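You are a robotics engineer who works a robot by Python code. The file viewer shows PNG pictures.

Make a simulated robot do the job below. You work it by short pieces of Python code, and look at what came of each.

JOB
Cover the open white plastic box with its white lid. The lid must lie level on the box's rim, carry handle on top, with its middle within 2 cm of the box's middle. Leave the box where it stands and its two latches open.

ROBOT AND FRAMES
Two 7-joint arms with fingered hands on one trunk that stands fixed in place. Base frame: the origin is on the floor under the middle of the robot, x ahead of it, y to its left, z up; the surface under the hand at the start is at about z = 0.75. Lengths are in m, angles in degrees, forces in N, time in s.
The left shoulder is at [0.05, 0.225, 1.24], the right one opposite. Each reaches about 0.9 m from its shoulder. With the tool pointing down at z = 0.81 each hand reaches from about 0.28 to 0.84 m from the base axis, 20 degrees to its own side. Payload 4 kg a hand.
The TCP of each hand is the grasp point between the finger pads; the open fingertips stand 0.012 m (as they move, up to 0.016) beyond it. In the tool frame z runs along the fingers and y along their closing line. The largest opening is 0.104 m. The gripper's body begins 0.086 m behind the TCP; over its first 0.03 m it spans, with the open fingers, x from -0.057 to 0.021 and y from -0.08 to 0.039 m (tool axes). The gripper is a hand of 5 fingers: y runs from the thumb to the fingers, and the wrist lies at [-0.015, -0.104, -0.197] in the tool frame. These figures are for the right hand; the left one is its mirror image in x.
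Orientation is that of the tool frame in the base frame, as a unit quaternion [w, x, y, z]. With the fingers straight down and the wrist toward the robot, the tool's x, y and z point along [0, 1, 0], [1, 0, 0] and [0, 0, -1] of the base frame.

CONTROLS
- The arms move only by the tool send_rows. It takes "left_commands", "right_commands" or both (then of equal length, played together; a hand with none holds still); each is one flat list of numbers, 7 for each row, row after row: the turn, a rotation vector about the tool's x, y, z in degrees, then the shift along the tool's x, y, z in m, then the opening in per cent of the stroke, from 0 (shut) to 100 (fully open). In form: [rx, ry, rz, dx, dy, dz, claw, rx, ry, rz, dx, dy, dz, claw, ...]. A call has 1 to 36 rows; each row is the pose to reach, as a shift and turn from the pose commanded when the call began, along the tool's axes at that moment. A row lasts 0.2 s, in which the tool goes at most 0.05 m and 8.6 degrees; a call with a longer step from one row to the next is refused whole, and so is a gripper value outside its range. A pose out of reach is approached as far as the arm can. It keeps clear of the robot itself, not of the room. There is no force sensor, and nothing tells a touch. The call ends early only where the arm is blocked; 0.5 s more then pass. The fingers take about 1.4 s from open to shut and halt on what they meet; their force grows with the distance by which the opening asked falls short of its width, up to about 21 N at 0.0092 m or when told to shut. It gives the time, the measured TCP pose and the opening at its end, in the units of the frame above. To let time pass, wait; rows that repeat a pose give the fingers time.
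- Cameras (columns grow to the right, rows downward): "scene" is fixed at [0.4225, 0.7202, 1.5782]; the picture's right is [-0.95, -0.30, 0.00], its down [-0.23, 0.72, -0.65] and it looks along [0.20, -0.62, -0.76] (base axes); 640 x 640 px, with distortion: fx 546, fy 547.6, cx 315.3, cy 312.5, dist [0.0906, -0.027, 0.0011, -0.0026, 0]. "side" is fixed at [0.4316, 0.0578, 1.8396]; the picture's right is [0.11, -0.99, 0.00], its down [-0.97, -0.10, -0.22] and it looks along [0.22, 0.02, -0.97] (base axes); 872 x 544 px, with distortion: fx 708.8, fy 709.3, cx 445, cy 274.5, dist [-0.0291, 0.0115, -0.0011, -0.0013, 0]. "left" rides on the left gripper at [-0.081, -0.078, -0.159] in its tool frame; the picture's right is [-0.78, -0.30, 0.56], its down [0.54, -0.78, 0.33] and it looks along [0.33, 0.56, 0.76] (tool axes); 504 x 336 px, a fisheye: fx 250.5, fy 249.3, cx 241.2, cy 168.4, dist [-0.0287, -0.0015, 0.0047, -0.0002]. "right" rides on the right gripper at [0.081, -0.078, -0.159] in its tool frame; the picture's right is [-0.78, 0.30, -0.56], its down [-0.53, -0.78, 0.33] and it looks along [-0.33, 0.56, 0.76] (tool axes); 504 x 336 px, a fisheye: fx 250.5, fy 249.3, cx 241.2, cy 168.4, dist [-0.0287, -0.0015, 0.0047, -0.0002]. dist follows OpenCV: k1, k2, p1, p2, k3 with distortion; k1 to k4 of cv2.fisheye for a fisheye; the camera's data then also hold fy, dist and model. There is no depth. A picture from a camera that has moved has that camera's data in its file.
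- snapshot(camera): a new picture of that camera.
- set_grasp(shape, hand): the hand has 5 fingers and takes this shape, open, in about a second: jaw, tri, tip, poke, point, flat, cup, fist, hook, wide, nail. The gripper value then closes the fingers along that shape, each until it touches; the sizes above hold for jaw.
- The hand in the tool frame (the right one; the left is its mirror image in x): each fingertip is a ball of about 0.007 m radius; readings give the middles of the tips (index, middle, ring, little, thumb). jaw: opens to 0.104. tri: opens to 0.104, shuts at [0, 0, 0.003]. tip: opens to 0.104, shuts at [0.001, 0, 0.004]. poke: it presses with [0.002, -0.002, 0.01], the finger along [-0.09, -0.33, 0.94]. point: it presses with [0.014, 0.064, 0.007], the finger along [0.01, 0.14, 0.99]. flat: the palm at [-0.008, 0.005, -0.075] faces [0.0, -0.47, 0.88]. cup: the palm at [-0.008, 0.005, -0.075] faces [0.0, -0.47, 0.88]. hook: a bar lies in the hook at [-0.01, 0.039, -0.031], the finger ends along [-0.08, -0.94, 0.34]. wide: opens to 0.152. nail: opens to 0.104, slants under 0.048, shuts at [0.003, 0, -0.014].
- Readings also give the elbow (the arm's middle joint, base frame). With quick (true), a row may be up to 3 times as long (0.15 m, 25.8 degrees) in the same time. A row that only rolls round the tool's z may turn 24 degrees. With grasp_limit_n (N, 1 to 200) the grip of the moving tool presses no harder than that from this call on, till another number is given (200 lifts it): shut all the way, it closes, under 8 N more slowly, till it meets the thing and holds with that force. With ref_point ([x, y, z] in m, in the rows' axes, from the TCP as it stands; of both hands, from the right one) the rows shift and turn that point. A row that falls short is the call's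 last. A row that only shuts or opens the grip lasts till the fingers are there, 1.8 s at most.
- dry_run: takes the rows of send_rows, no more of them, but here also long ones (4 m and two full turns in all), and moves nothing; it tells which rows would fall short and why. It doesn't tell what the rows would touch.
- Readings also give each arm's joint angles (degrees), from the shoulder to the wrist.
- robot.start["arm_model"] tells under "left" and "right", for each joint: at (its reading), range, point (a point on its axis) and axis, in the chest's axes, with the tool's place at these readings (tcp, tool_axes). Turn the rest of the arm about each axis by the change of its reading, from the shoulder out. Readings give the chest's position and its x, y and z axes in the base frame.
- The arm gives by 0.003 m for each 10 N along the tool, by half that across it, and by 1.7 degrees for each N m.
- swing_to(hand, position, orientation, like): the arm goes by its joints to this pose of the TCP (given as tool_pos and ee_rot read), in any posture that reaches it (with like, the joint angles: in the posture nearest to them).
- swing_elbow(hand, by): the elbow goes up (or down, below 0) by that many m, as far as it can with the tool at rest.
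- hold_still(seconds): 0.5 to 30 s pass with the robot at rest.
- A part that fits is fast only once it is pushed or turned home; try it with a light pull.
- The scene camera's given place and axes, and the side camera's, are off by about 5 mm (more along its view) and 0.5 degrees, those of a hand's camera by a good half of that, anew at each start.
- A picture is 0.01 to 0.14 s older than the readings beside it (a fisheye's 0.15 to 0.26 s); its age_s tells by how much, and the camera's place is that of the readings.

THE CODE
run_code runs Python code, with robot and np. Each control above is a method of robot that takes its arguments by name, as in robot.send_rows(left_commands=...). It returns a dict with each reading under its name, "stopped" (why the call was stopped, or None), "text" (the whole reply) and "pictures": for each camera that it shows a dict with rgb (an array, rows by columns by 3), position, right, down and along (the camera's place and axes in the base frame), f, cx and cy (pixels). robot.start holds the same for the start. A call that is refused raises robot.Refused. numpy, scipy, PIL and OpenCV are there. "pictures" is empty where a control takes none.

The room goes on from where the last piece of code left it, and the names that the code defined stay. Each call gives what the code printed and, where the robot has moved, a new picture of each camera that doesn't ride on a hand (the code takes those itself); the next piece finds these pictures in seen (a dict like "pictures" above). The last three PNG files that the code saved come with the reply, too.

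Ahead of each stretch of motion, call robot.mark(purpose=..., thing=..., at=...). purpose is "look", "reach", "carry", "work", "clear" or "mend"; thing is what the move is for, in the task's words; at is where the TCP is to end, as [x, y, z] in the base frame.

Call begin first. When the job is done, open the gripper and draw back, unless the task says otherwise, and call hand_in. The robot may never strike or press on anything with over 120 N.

Request:
begin()

```text
The code runs in /workdir/runs/start0.
time: 0.0
left_tool_pos: [0.5005, 0.2812, 1.0534]
left_ee_rot: [0.0, 0.666, 0.746, 0.0]
left_opening: 0.1037
left_shape: jaw
left_fingertips: [[-0.0064, 0.0577, 0.0033], [0.0119, 0.0593, 0.0043], [0.0281, 0.0613, -0.0002], [0.043, 0.0569, -0.019], [0.0005, -0.0589, 0.0022]]
left_joint angles: [46.5, 58.4, -35.6, 124.9, 48.7, -93.3, 52.6]
left_elbow: [0.1996, 0.519, 1.1204]
right_tool_pos: [0.6142, -0.1768, 0.9974]
right_ee_rot: [0.0, 0.666, 0.746, 0.001]
right_opening: 0.1037
right_shape: jaw
right_fingertips: [[0.0062, 0.0585, 0.0031], [-0.0111, 0.0586, 0.004], [-0.0285, 0.0585, 0.0005], [-0.043, 0.0571, -0.0189], [0.0003, -0.0592, 0.002]]
right_joint angles: [46.1, 29.1, -34.4, 100.7, 32.3, -89.1, 29.9]
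right_elbow: [0.2844, -0.3881, 1.0371]
chest position: [-0.0005, -0.0009, 1.2408]
chest axes: [[1.0, 0.0, 0.0], [0.0, 1.0, 0.0], [0.0, 0.0, 1.0]]
at 0 s; pictures: scene, side
```

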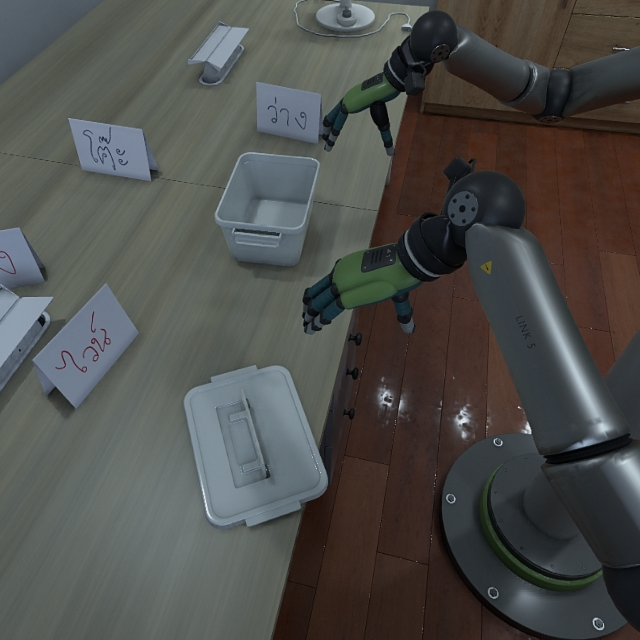

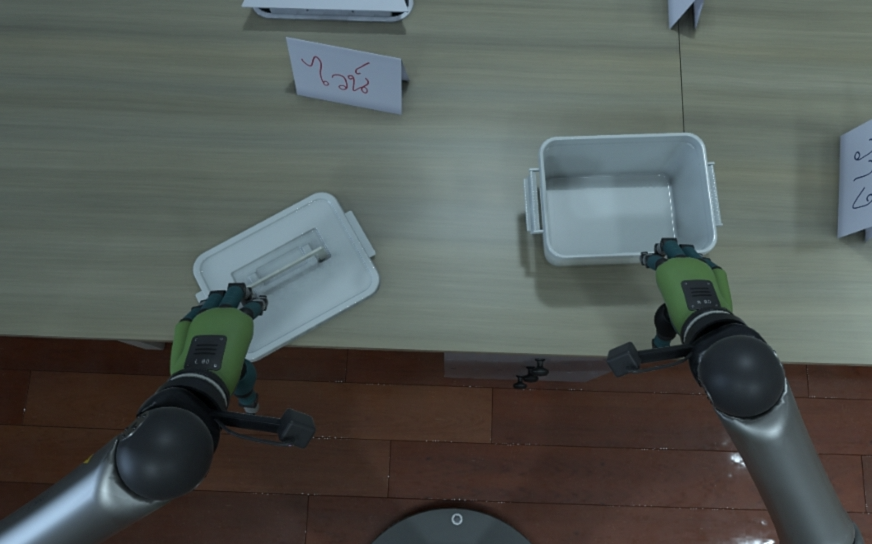

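```python
import cv2, json
from PIL import Image
print(robot.start.keys())
P0=robot.start['pictures']
for k,v in P0.items(): print(k,{a:b for a,b in v.items() if a!='rgb'})
def crop(img,box,s,name):
    im=Image.fromarray(img).crop(box); im=im.resize((im.width*s,im.height*s),Image.BICUBIC); im.save(name)
L0=robot.snapshot(camera='left'); R0=robot.snapshot(camera='right')
print(L0.keys(), {a:b for a,b in L0['pictures']['left'].items() if a!='rgb'})
crop(P0['scene']['rgb'],(170,350,340,540),5,'a.png')
crop(L0['pictures']['left']['rgb'],(0,0,504,336),2,'b.png')
crop(R0['pictures']['right']['rgb'],(0,0,504,336),2,'c.png')
print(robot.start['arm_model'])
```

```text
dict_keys(['stopped', 'text', 'time', 'left_tool_pos', 'left_ee_rot', 'left_opening', 'left_shape', 'left_fingertips', 'left_joint angles', 'left_elbow', 'right_tool_pos', 'right_ee_rot', 'right_opening', 'right_shape', 'right_fingertips', 'right_joint angles', 'right_elbow', 'chest position', 'chest axes', 'pictures', 'arm_model'])
scene {'position': array([0.4225, 0.7202, 1.5782]), 'right': array([-0.9536, -0.301 ,  0.    ]), 'down': array([-0.2286,  0.7245, -0.6503]), 'along': array([ 0.1957, -0.6201, -0.7597]), 'f': 546.0, 'cx': 315.3, 'cy': 312.5, 'fy': 547.6, 'dist': array([ 0.0906, -0.027 ,  0.0011, -0.0026,  0.    ]), 'model': 'radial', 'age_s': 0.067}
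right {'position': array([ 0.5274, -0.1035,  1.1567]), 'right': array([ 0.3811, -0.7383,  0.5565]), 'down': array([-0.7113, -0.6187, -0.3336]), 'along': array([ 0.5906, -0.2687, -0.7609]), 'f': 250.5, 'cx': 241.2, 'cy': 168.4, 'fy': 249.3, 'dist': array([-0.0287, -0.0015,  0.0047, -0.0002]), 'model': 'fisheye', 'age_s': 0.226}
left {'position': array([0.4318, 0.1927, 1.2133]), 'right': array([-0.2059, -0.8047, -0.5568]), 'down': array([-0.8325,  0.4431, -0.3326]), 'along': array([ 0.5143,  0.3951, -0.7611]), 'f': 250.5, 'cx': 241.2, 'cy': 168.4, 'fy': 249.3, 'dist': array([-0.0287, -0.0015,  0.0047, -0.0002]), 'model': 'fisheye', 'age_s': 0.236}
side {'position': array([0.4316, 0.0578, 1.8396]), 'right': array([ 0.1057, -0.9944,  0.    ]), 'down': array([-0.9694, -0.103 , -0.223 ]), 'along': array([ 0.2217,  0.0236, -0.9748]), 'f': 708.8, 'cx': 445.0, 'cy': 274.5, 'fy': 709.3, 'dist': array([-0.0291,  0.0115, -0.0011, -0.0013,  0.    ]), 'model': 'radial', 'age_s': 0.039}
dict_keys(['stopped', 'text', 'taken', 'pictures']) {'position': array([0.4318, 0.1927, 1.2133]), 'right': array([-0.2059, -0.8047, -0.5568]), 'down': array([-0.8325,  0.4431, -0.3326]), 'along': array([ 0.5143,  0.3951, -0.7611]), 'f': 250.5, 'cx': 241.2, 'cy': 168.4, 'fy': 249.3, 'dist': array([-0.0287, -0.0015,  0.0047, -0.0002]), 'model': 'fisheye', 'age_s': 0.236}
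{'left': {'at': [46.52, 58.44, -35.6, 124.95, 48.68, -93.26, 52.63], 'range': [[-66.0, 170.0], [-23.0, 147.0], [-147.0, 147.0], [2.0, 144.0], [-164.0, 164.0], [-115.0, 115.0], [-172.0, 172.0]], 'point': [[0.05, 0.155, 0.0], [0.05, 0.225, 0.0], [0.0899, 0.3145, -0.0378], [0.2013, 0.5171, -0.1211], [0.2747, 0.4497, -0.0808], [0.395, 0.2841, 0.0112], [0.4279, 0.2879, -0.0327]], 'axis': [[0.0, -1.0, 0.0], [0.6881, 0.0, 0.7256], [-0.3798, -0.8521, 0.3601], [0.1022, -0.4256, -0.8991], [-0.5361, 0.7378, -0.4102], [-0.5619, -0.6745, -0.4789], [-0.5985, -0.0682, 0.7982]], 'slides': [False, False, False, False, False, False, False], 'tcp': [0.5006, 0.2811, -0.186], 'tool_axes': [[-0.1128, 0.9936, 0.0003], [0.9936, 0.1128, 0.0007], [0.0006, 0.0004, -1.0]]}, 'right': {'at': [46.1, 29.09, -34.36, 100.65, 32.34, -89.14, 29.92], 'range': [[-66.0, 170.0], [-23.0, 147.0], [-147.0, 147.0], [2.0, 144.0], [-164.0, 164.0], [-115.0, 115.0], [-172.0, 172.0]], 'point': [[0.05, -0.155, 0.0], [0.05, -0.225, 0.0], [0.1161, -0.2761, -0.0636], [0.2858, -0.3853, -0.204], [0.3686, -0.3324, -0.1606], [0.5124, -0.2035, -0.0462], [0.5453, -0.1997, -0.0901]], 'axis': [[0.0, -1.0, 0.0], [-0.6934, 0.0, -0.7205], [0.6296, -0.4863, -0.6059], [0.1021, -0.7214, 0.685], [0.6405, 0.5745, 0.5096], [0.4934, -0.8163, 0.3002], [0.598, 0.0678, -0.7986]], 'slides': [False, False, False, False, False, False, False], 'tcp': [0.6145, -0.1768, -0.2435], 'tool_axes': [[-0.1127, 0.9936, 0.0], [0.9936, 0.1127, 0.0001], [0.0001, 0.0, -1.0]]}}
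at 0 s; pictures: a.png, b.png, c.png
```

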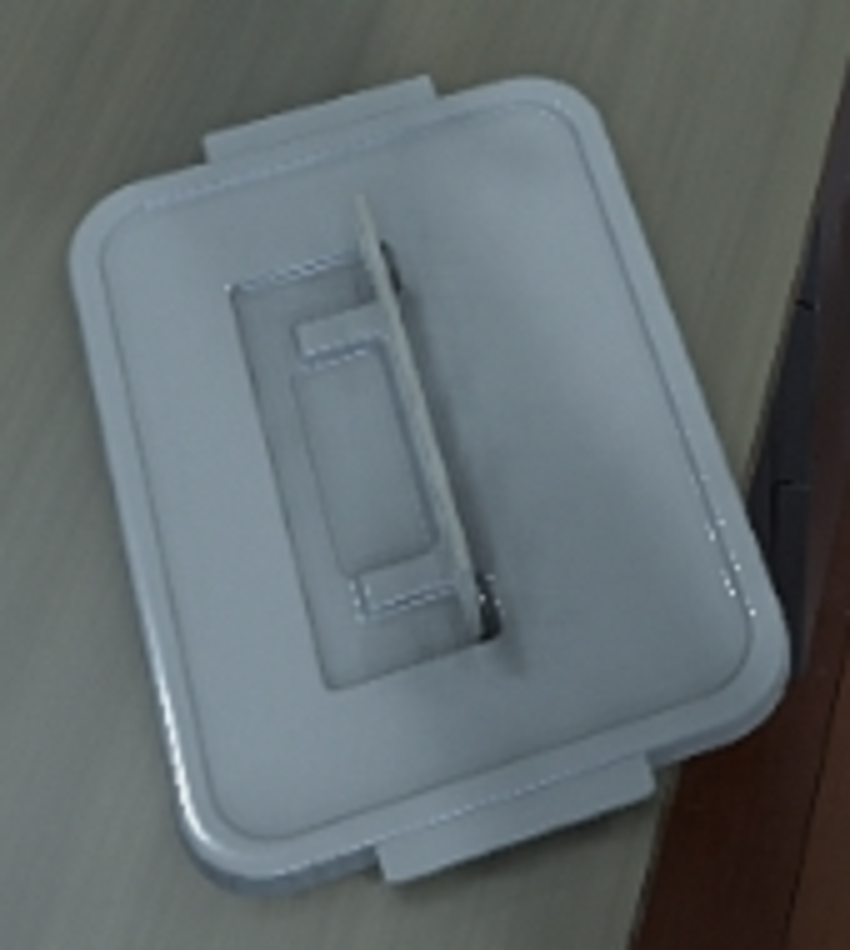

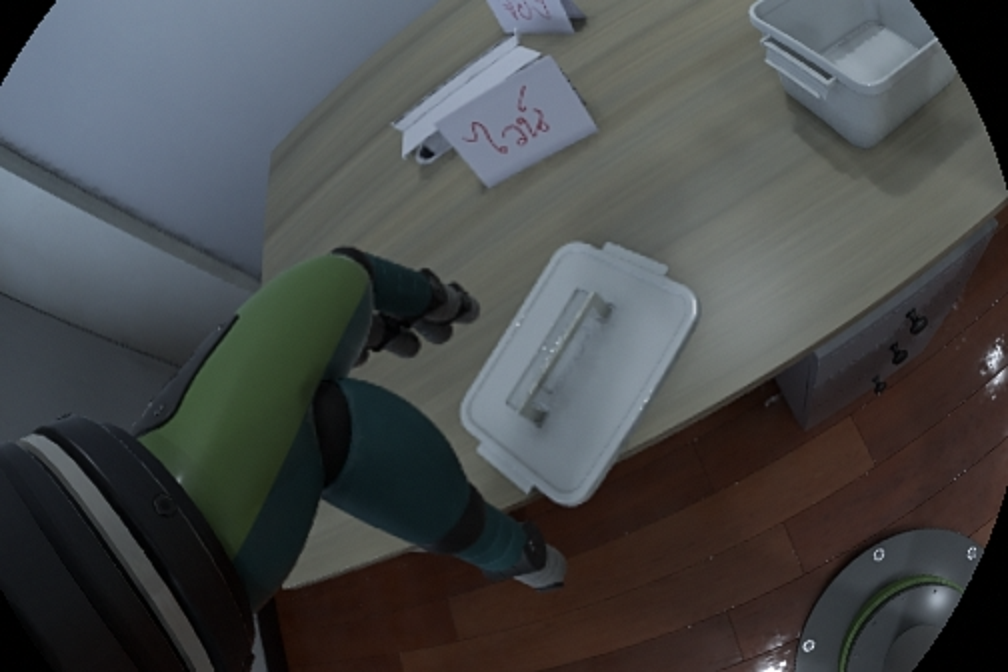

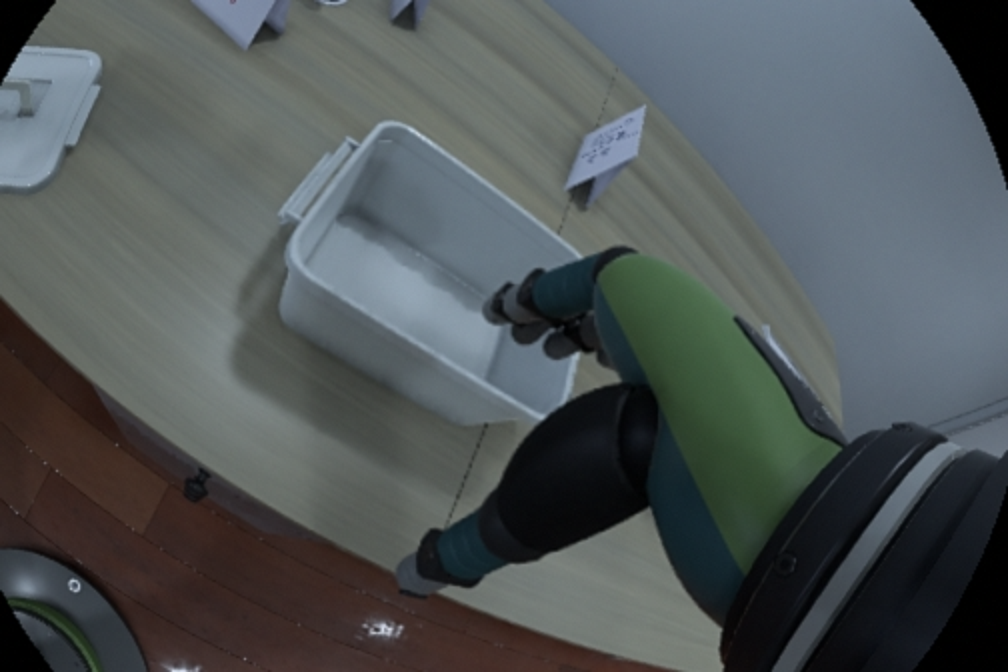

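```python
P0=dict(P0); P0['left']=L0['pictures']['left']; P0['right']=R0['pictures']['right']
crop(P0['side']['rgb'],(180,180,390,370),5,'a.png')
crop(P0['left']['rgb'],(220,110,360,260),7,'b.png')
crop(P0['side']['rgb'],(510,120,740,280),5,'c.png')
```

```text
at 0 s; pictures: a.png, b.png, c.png
```

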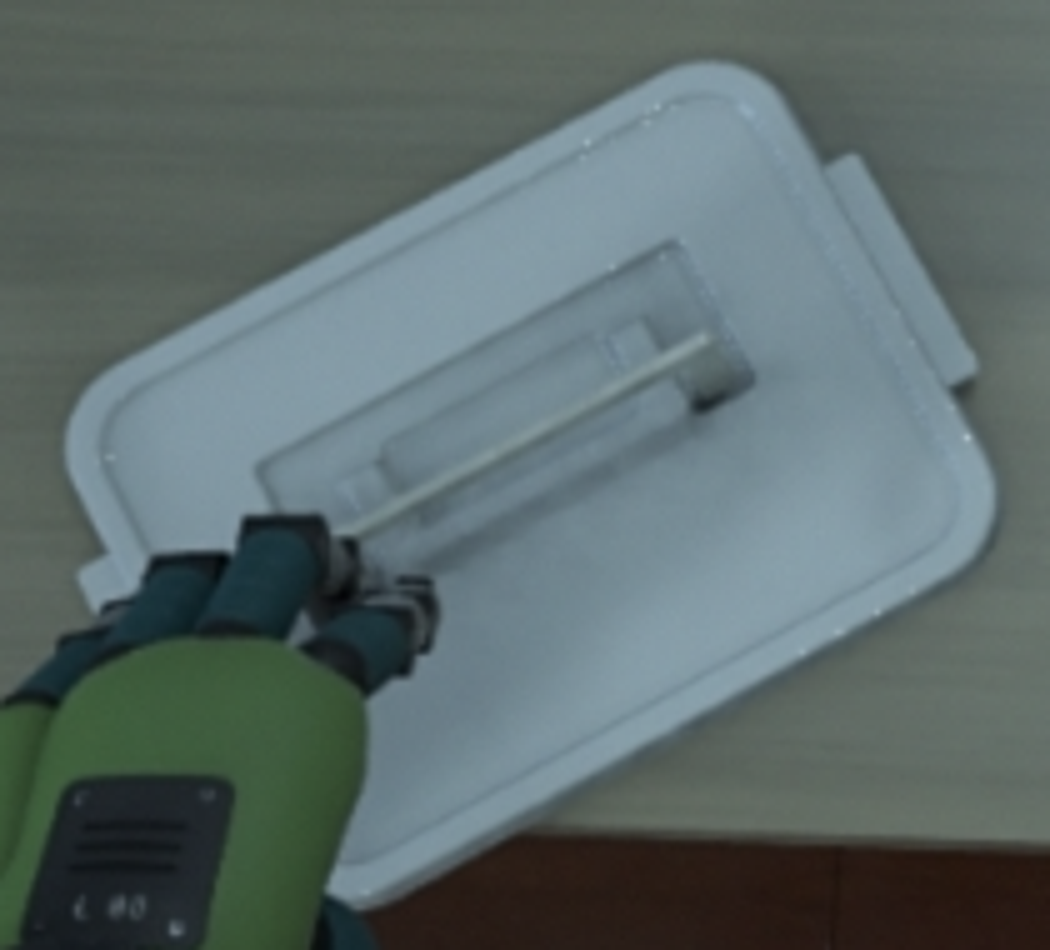

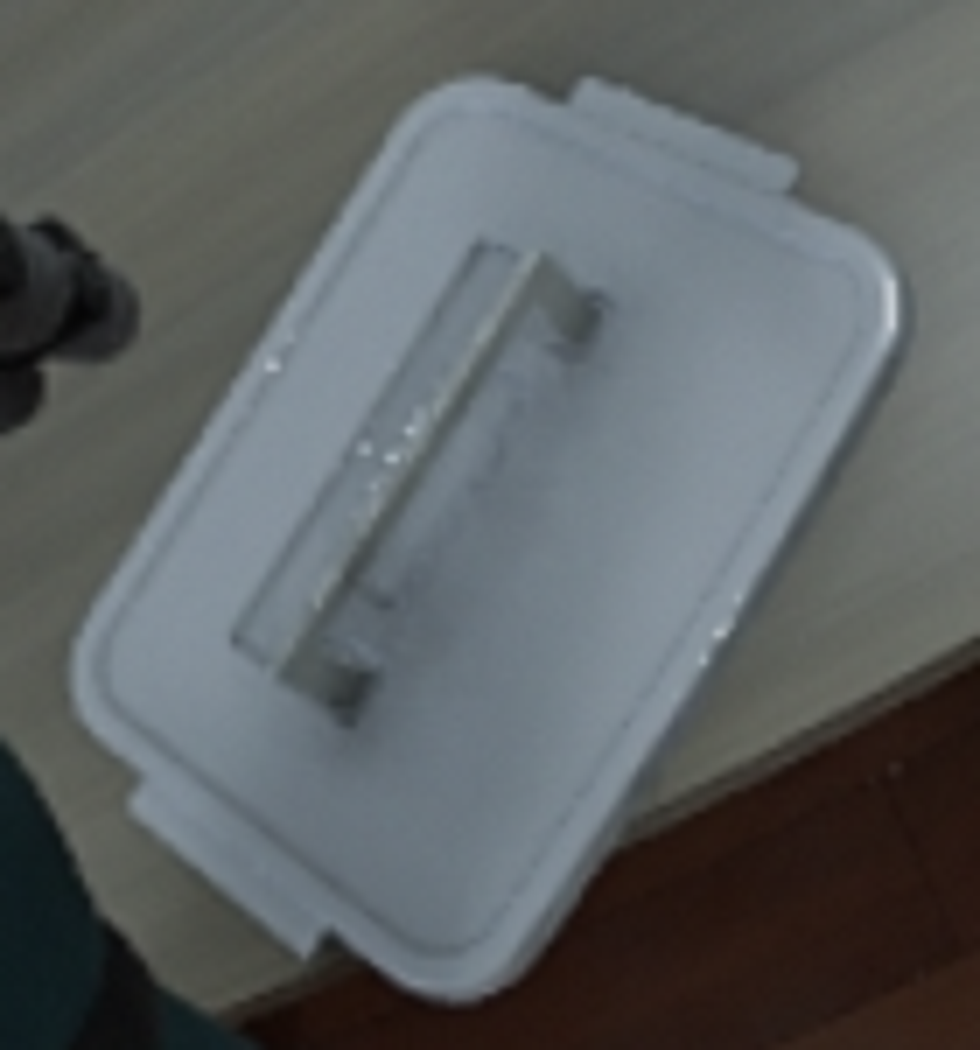

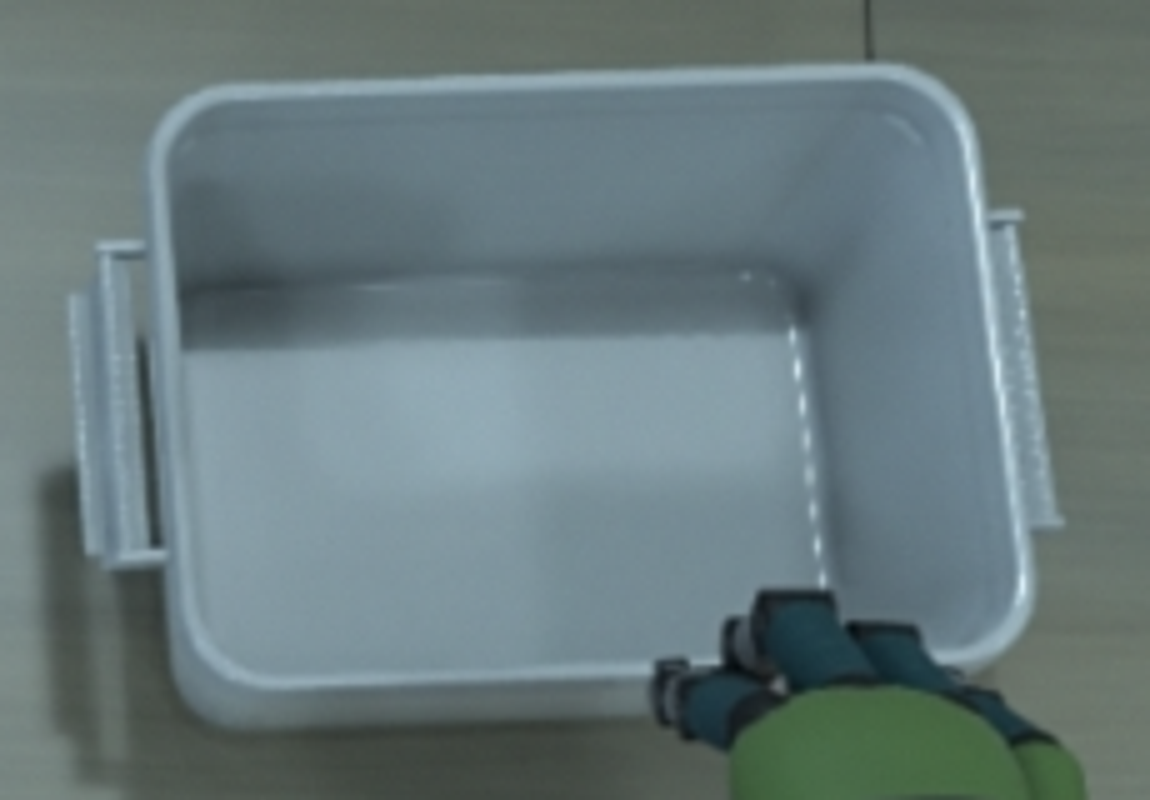

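```python
crop(P0['scene']['rgb'],(200,140,335,280),7,'a.png')
crop(P0['right']['rgb'],(120,45,310,225),5,'b.png')
crop(P0['right']['rgb'],(0,10,80,110),8,'c.png')
```

```text
at 0 s; pictures: a.png, b.png, c.png
```

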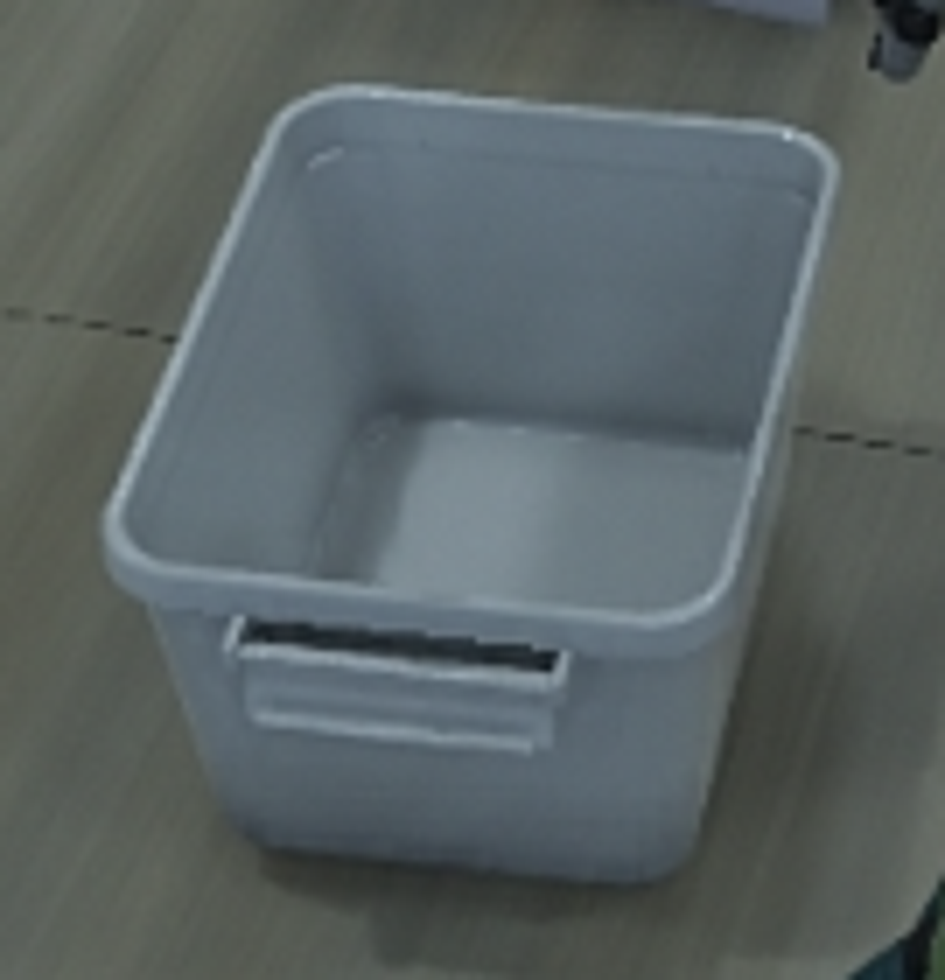

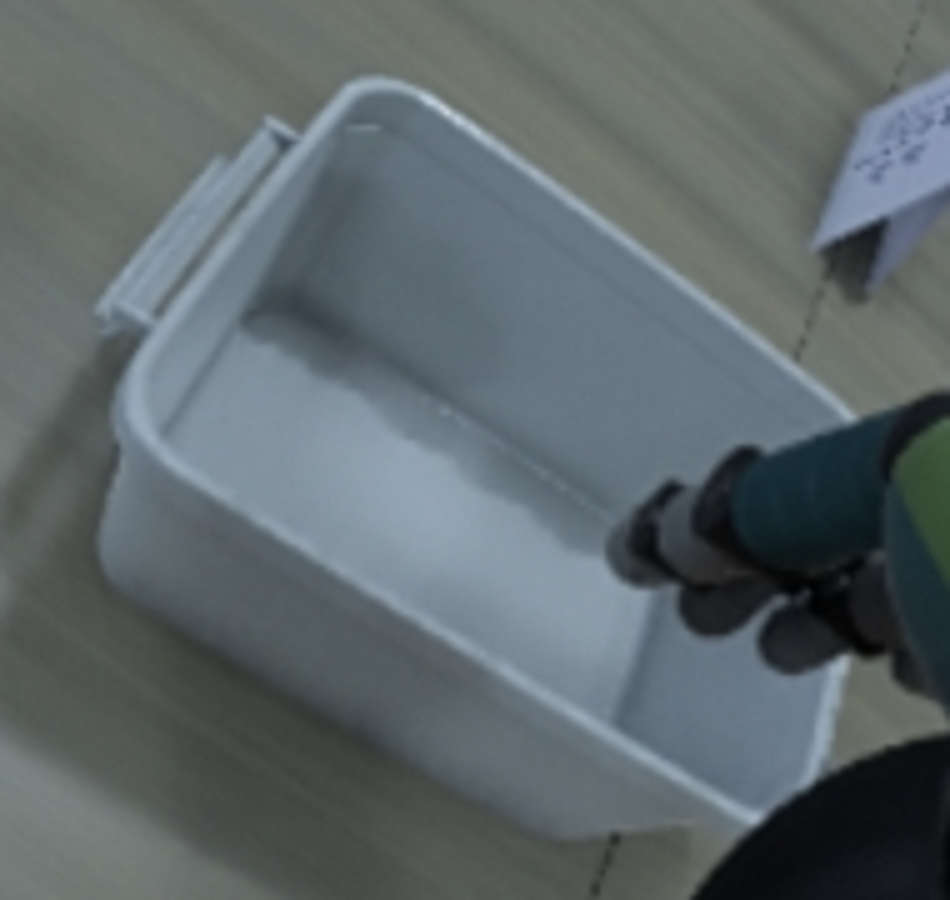

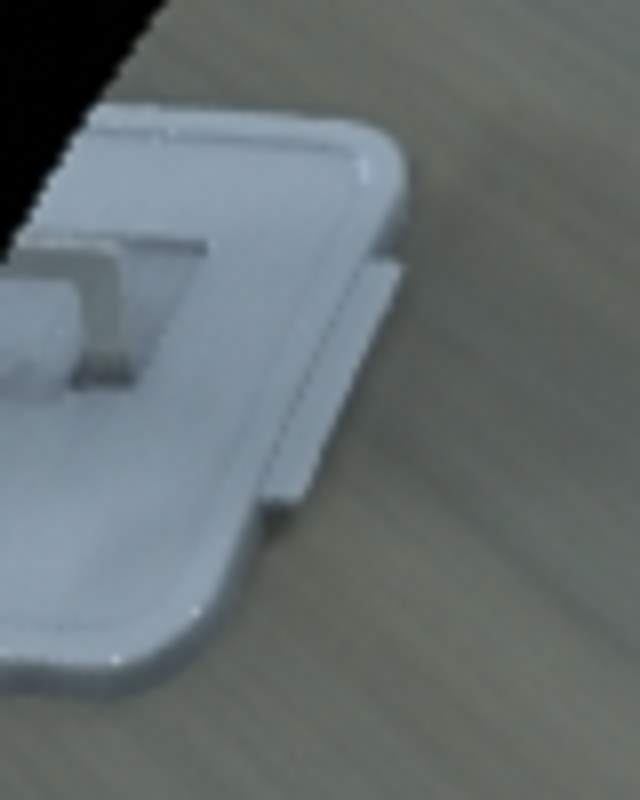

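```python
from scipy.optimize import least_squares
from scipy.spatial.transform import Rotation as Rot
def KD(c): return np.array([[c['f'],0,c['cx']],[0,c['fy'],c['cy']],[0,0,1.]]),np.array(c['dist'],float)
def Rc(c):
    M=np.array([c['right'],c['down'],c['along']],float)
    u,s,vt=np.linalg.svd(M); return u@vt
def proj(c,X):
    X=np.atleast_2d(X).astype(float); Y=(X-c['position'])@Rc(c).T; K,D=KD(c)
    if c['model']=='fisheye':
        return cv2.fisheye.projectPoints(Y.reshape(-1,1,3),np.zeros(3),np.zeros(3),K,D)[0].reshape(-1,2)
    return cv2.projectPoints(Y.reshape(-1,1,3),np.zeros(3),np.zeros(3),K,D)[0].reshape(-1,2)
def ray(c,uv):
    K,D=KD(c); p=np.array(uv,float).reshape(-1,1,2)
    n=(cv2.fisheye.undistortPoints(p,K,D) if c['model']=='fisheye' else cv2.undistortPoints(p,K,D)).reshape(-1,2)
    d=np.c_[n,np.ones(len(n))]@Rc(c); return d/np.linalg.norm(d,axis=1)[:,None]
def onz(c,uv,z):
    d=ray(c,uv); return c['position']+d*((z-c['position'][2])/d[:,2])[:,None]
def tri(obs):
    A=np.zeros((3,3));b=np.zeros(3)
    for c,uv in obs:
        d=ray(c,uv)[0]; M=np.eye(3)-np.outer(d,d); A+=M; b+=M@c['position']
    X=np.linalg.solve(A,b)
    return X,[np.round(proj(c,X)[0]-uv,1) for c,uv in obs]
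def cp(o,s): return lambda x,y: np.array([o[0]+(x+.5)/s-.5,o[1]+(y+.5)/s-.5])
sc=cp((170,350),5); sd=cp((180,180),5); lf=cp((220,110),7); rt=cp((0,10),8)
S,D_,L,R=P0['scene'],P0['side'],P0['left'],P0['right']
np.set_printoptions(precision=4,suppress=True,linewidth=150)
pts={
'handle top R':[(S,sc(361,195)),(D_,sd(710,337)),(L,lf(540,252)),(R,rt(120,243))],
'handle top L':[(S,sc(478,635)),(L,lf(274,675))],
'tab R far':[(S,sc(205,138)),(D_,sd(857,153)),(L,lf(585,76)),(R,rt(405,264))],
'tab R near':[(S,sc(428,74)),(D_,sd(978,368)),(L,lf(799,161)),(R,rt(300,499))],
'tab L far':[(S,sc(390,882)),(D_,sd(78,572)),(L,lf(129,808))],
'tab L near':[(S,sc(655,794)),(L,lf(307,958))],
'rec R far':[(S,sc(229,290)),(D_,sd(677,238)),(L,lf(476,240)),(R,rt(208,242))],
'rec L far':[(S,sc(329,690)),(D_,sd(254,468)),(L,lf(231,638))],
'rec R near':[(S,sc(388,242)),(D_,sd(757,380)),(L,lf(608,297)),(R,rt(135,385))],
'rec L near':[(S,sc(501,636)),(L,lf(349,726))],
}
T={}
for k,o in pts.items():
    T[k],e=tri(o); print(k,T[k],e)
sc2=cp((200,140),7); sd2=cp((510,120),5); rt2=cp((120,45),5)
for k,o in {'latch far':[(S,sc2(228,645)),(D_,sd2(97,247)),(R,rt2(268,120))],'latch near':[(S,sc2(558,680)),(D_,sd2(108,562)),(R,rt2(99,310))]}.items():
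    T[k],e=tri(o); print(k,T[k],e)
```

```text
handle top R [0.6912 0.2773 0.8028] [array([-0.1, -2.9]), array([-2.5, -0.9]), array([-0.6,  1.5]), array([0.5, 1.8])]
handle top L [0.6117 0.4002 0.7798] [array([-5.1, -3.8]), array([0.8, 4.6])]
tab R far [0.7664 0.2486 0.7621] [array([ 0.4, -2.6]), array([-2.9, -1. ]), array([-0.2,  1.5]), array([1. , 1.1])]
tab R near [0.7003 0.2004 0.7624] [array([ 0.5, -2.1]), array([-2.4, -1. ]), array([-0. ,  1.8]), array([1.3, 0.6])]
tab L far [0.6067 0.4704 0.7567] [array([-0.9, -1.2]), array([-1.1, -0.9]), array([0.9, 1.1])]
tab L near [0.541  0.4238 0.7558] [array([-1.3, -0.7]), array([0.2, 1. ])]
rec R far [0.7323 0.3023 0.7609] [array([ 0.7, -2.5]), array([-3.3, -0.7]), array([-0.1,  1.4]), array([1.3, 0.8])]
rec L far [0.6469 0.4217 0.7544] [array([-0.5, -1.2]), array([-0.8, -1.4]), array([0.8, 1.4])]
rec R near [0.6888 0.2697 0.7627] [array([-0.2, -2.7]), array([-3. , -0.9]), array([0.4, 2. ]), array([1.1, 0.7])]
rec L near [0.6035 0.3913 0.7557] [array([-1.6, -1.1]), array([0.3, 1.4])]
latch far [ 0.8279 -0.021   0.8577] [array([ 0.6, -0.8]), array([-2.4, -1.2]), array([0.4, 1.4])]
latch near [ 0.7308 -0.0323  0.8579] [array([1.6, 0.6]), array([-2.1, -0.5]), array([ 2.7, -0.3])]
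at 0 s; pictures: none, as the robot has not moved
```

```python
def Rq(q): return Rot.from_quat([q[1],q[2],q[3],q[0]]).as_matrix()
def tips(st,h): return np.array(st[h+'_tool_pos'])+np.array(st[h+'_fingertips'])@Rq(st[h+'_ee_rot']).T
def view(c,box,s,name=None,pts=None,lines=None,gain=1.0):
    im=Image.fromarray(c['rgb']).crop(box); im=np.array(im.resize((im.width*s,im.height*s),Image.BICUBIC))
    im=np.clip(im*gain,0,255).astype(np.uint8)
    f=lambda X:((proj(c,X)-np.array(box[:2])+.5)*s-.5)
    if pts is not None:
        for u in f(pts): cv2.circle(im,tuple(int(round(a)) for a in u),3,(255,0,0),-1)
    for ln in (lines or []):
        cv2.polylines(im,[np.round(f(ln)*16).astype(np.int32)],False,(255,0,0),1,cv2.LINE_AA,4)
    if name: Image.fromarray(im).save(name)
    return im
tp=np.r_[tips(robot.start,'left'),tips(robot.start,'right')]
view(S,(0,60,440,420),3,'a.png',tp,gain=1.3)
view(D_,(160,0,760,430),2,'b.png',tp,gain=1.3)
view(L,(170,0,504,310),4,'c.png',tp,gain=1.3)
```

```text
at 0 s; pictures: a.png, b.png, c.png
```

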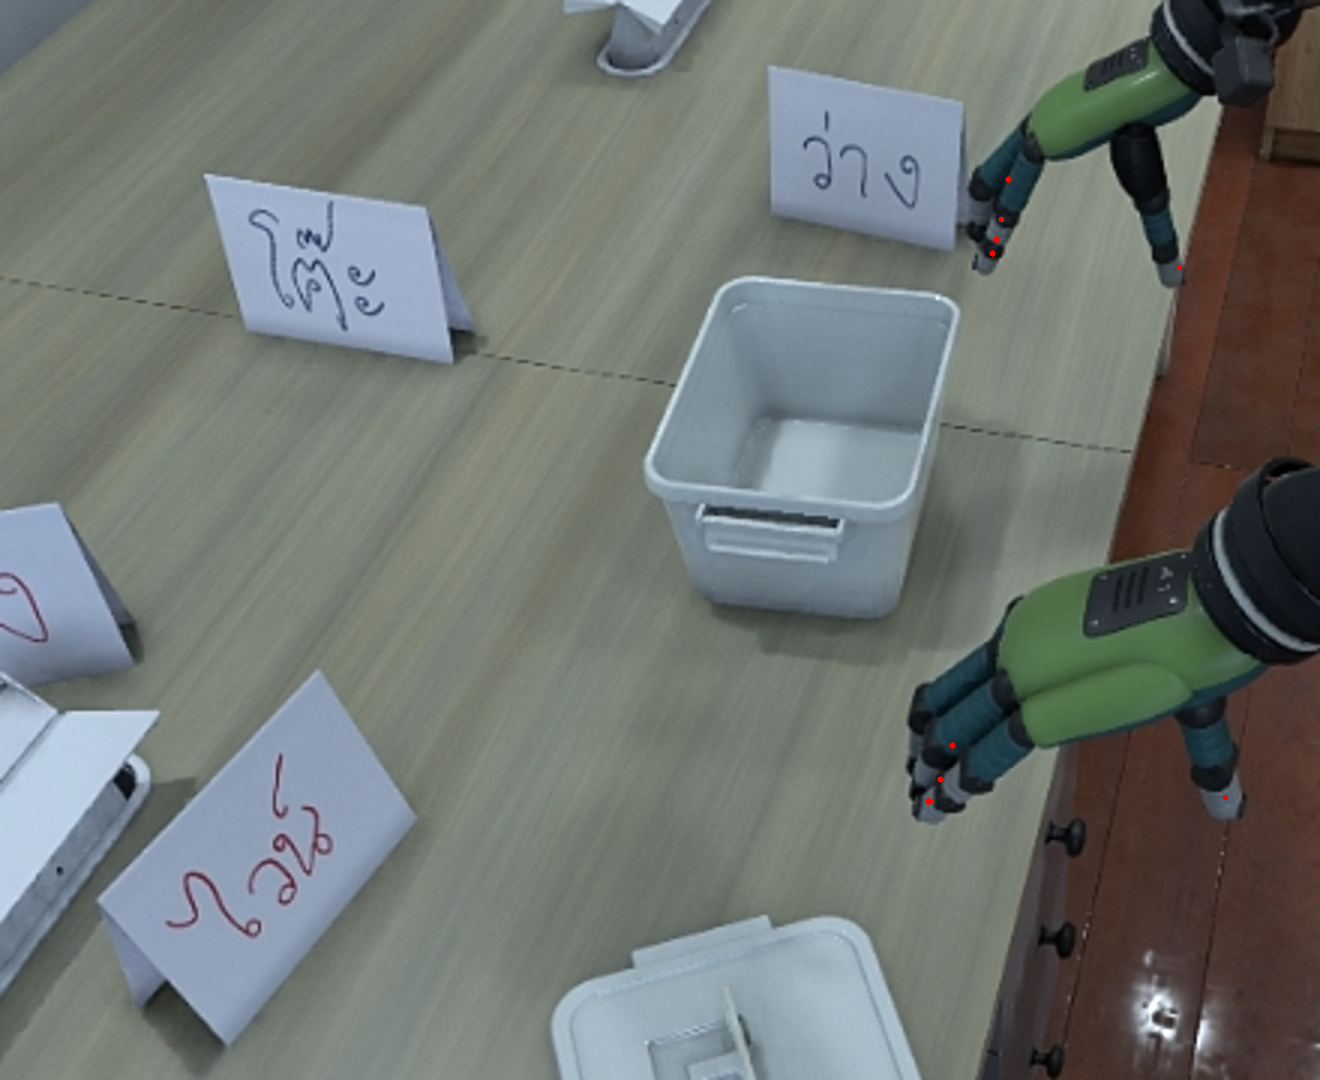

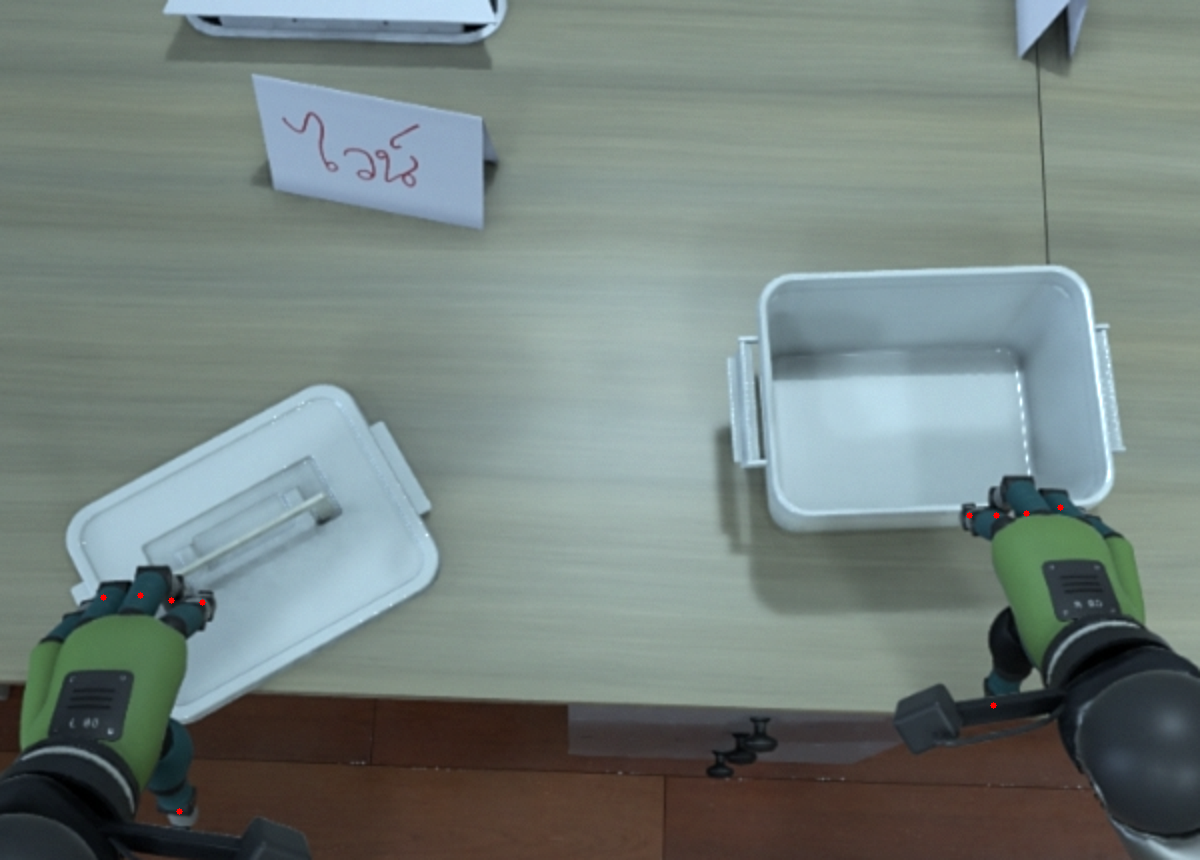

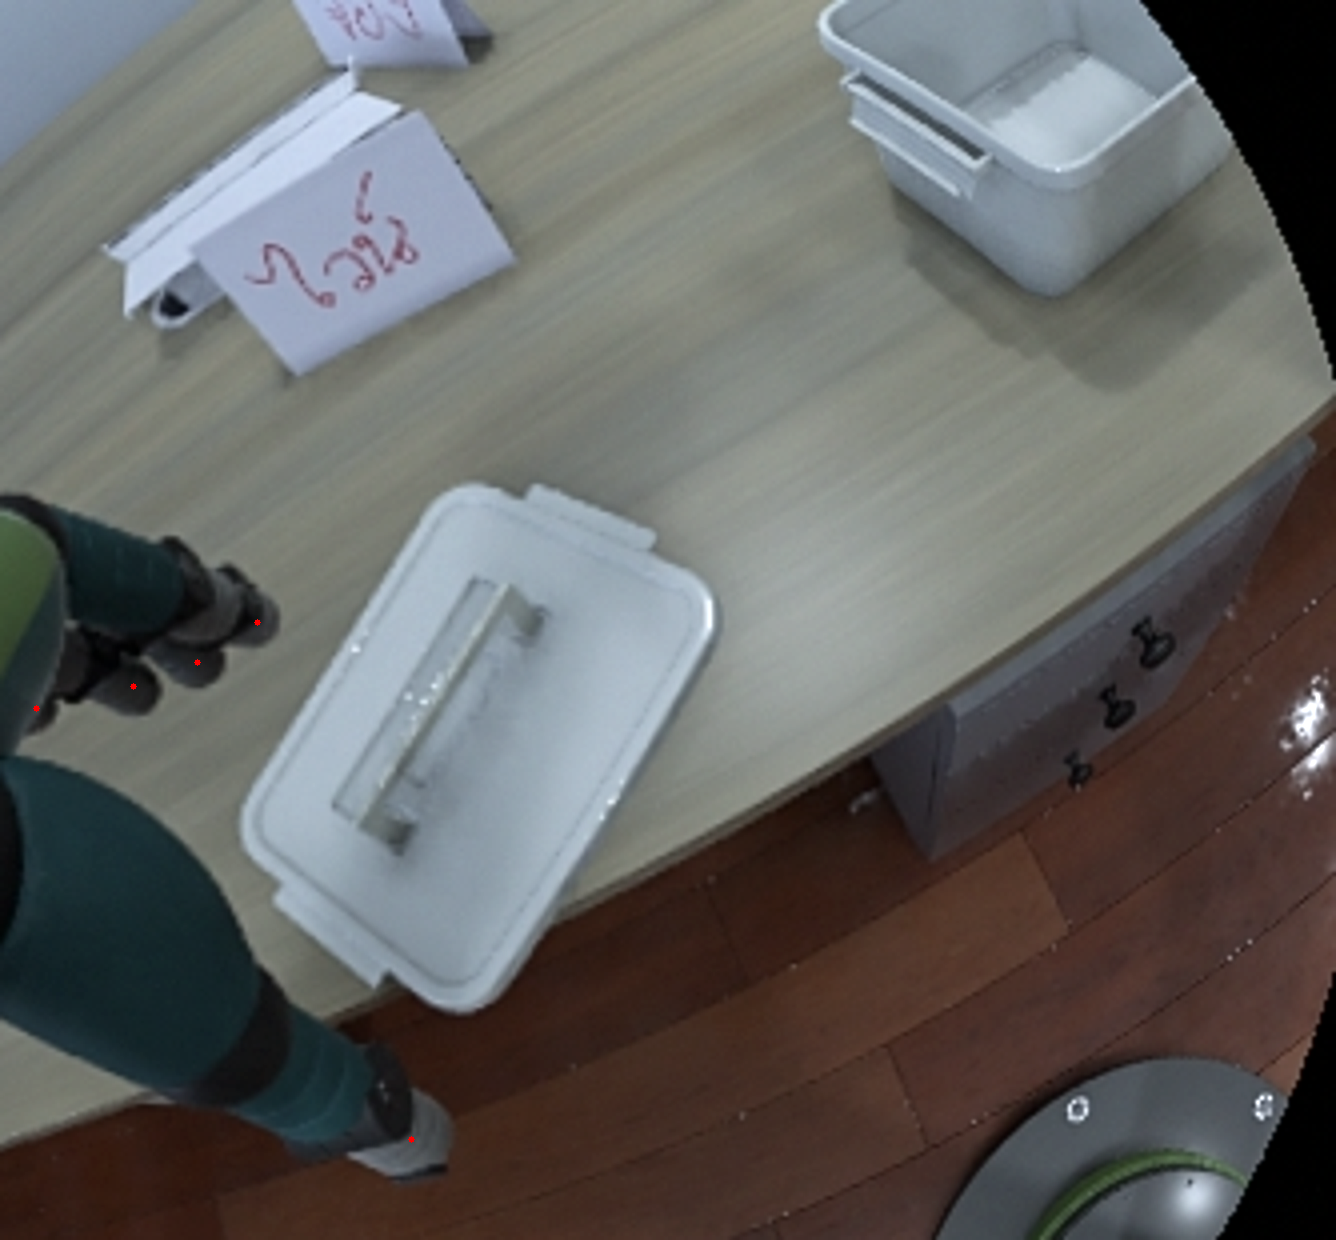

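```python
view(R,(0,0,340,336),4,'a.png',tp,gain=1.3)
view(S,(410,400,640,640),4,'b.png',gain=1.5)
view(D_,(350,330,872,544),2,'c.png',gain=1.5)
```

```text
at 0 s; pictures: a.png, b.png, c.png
```

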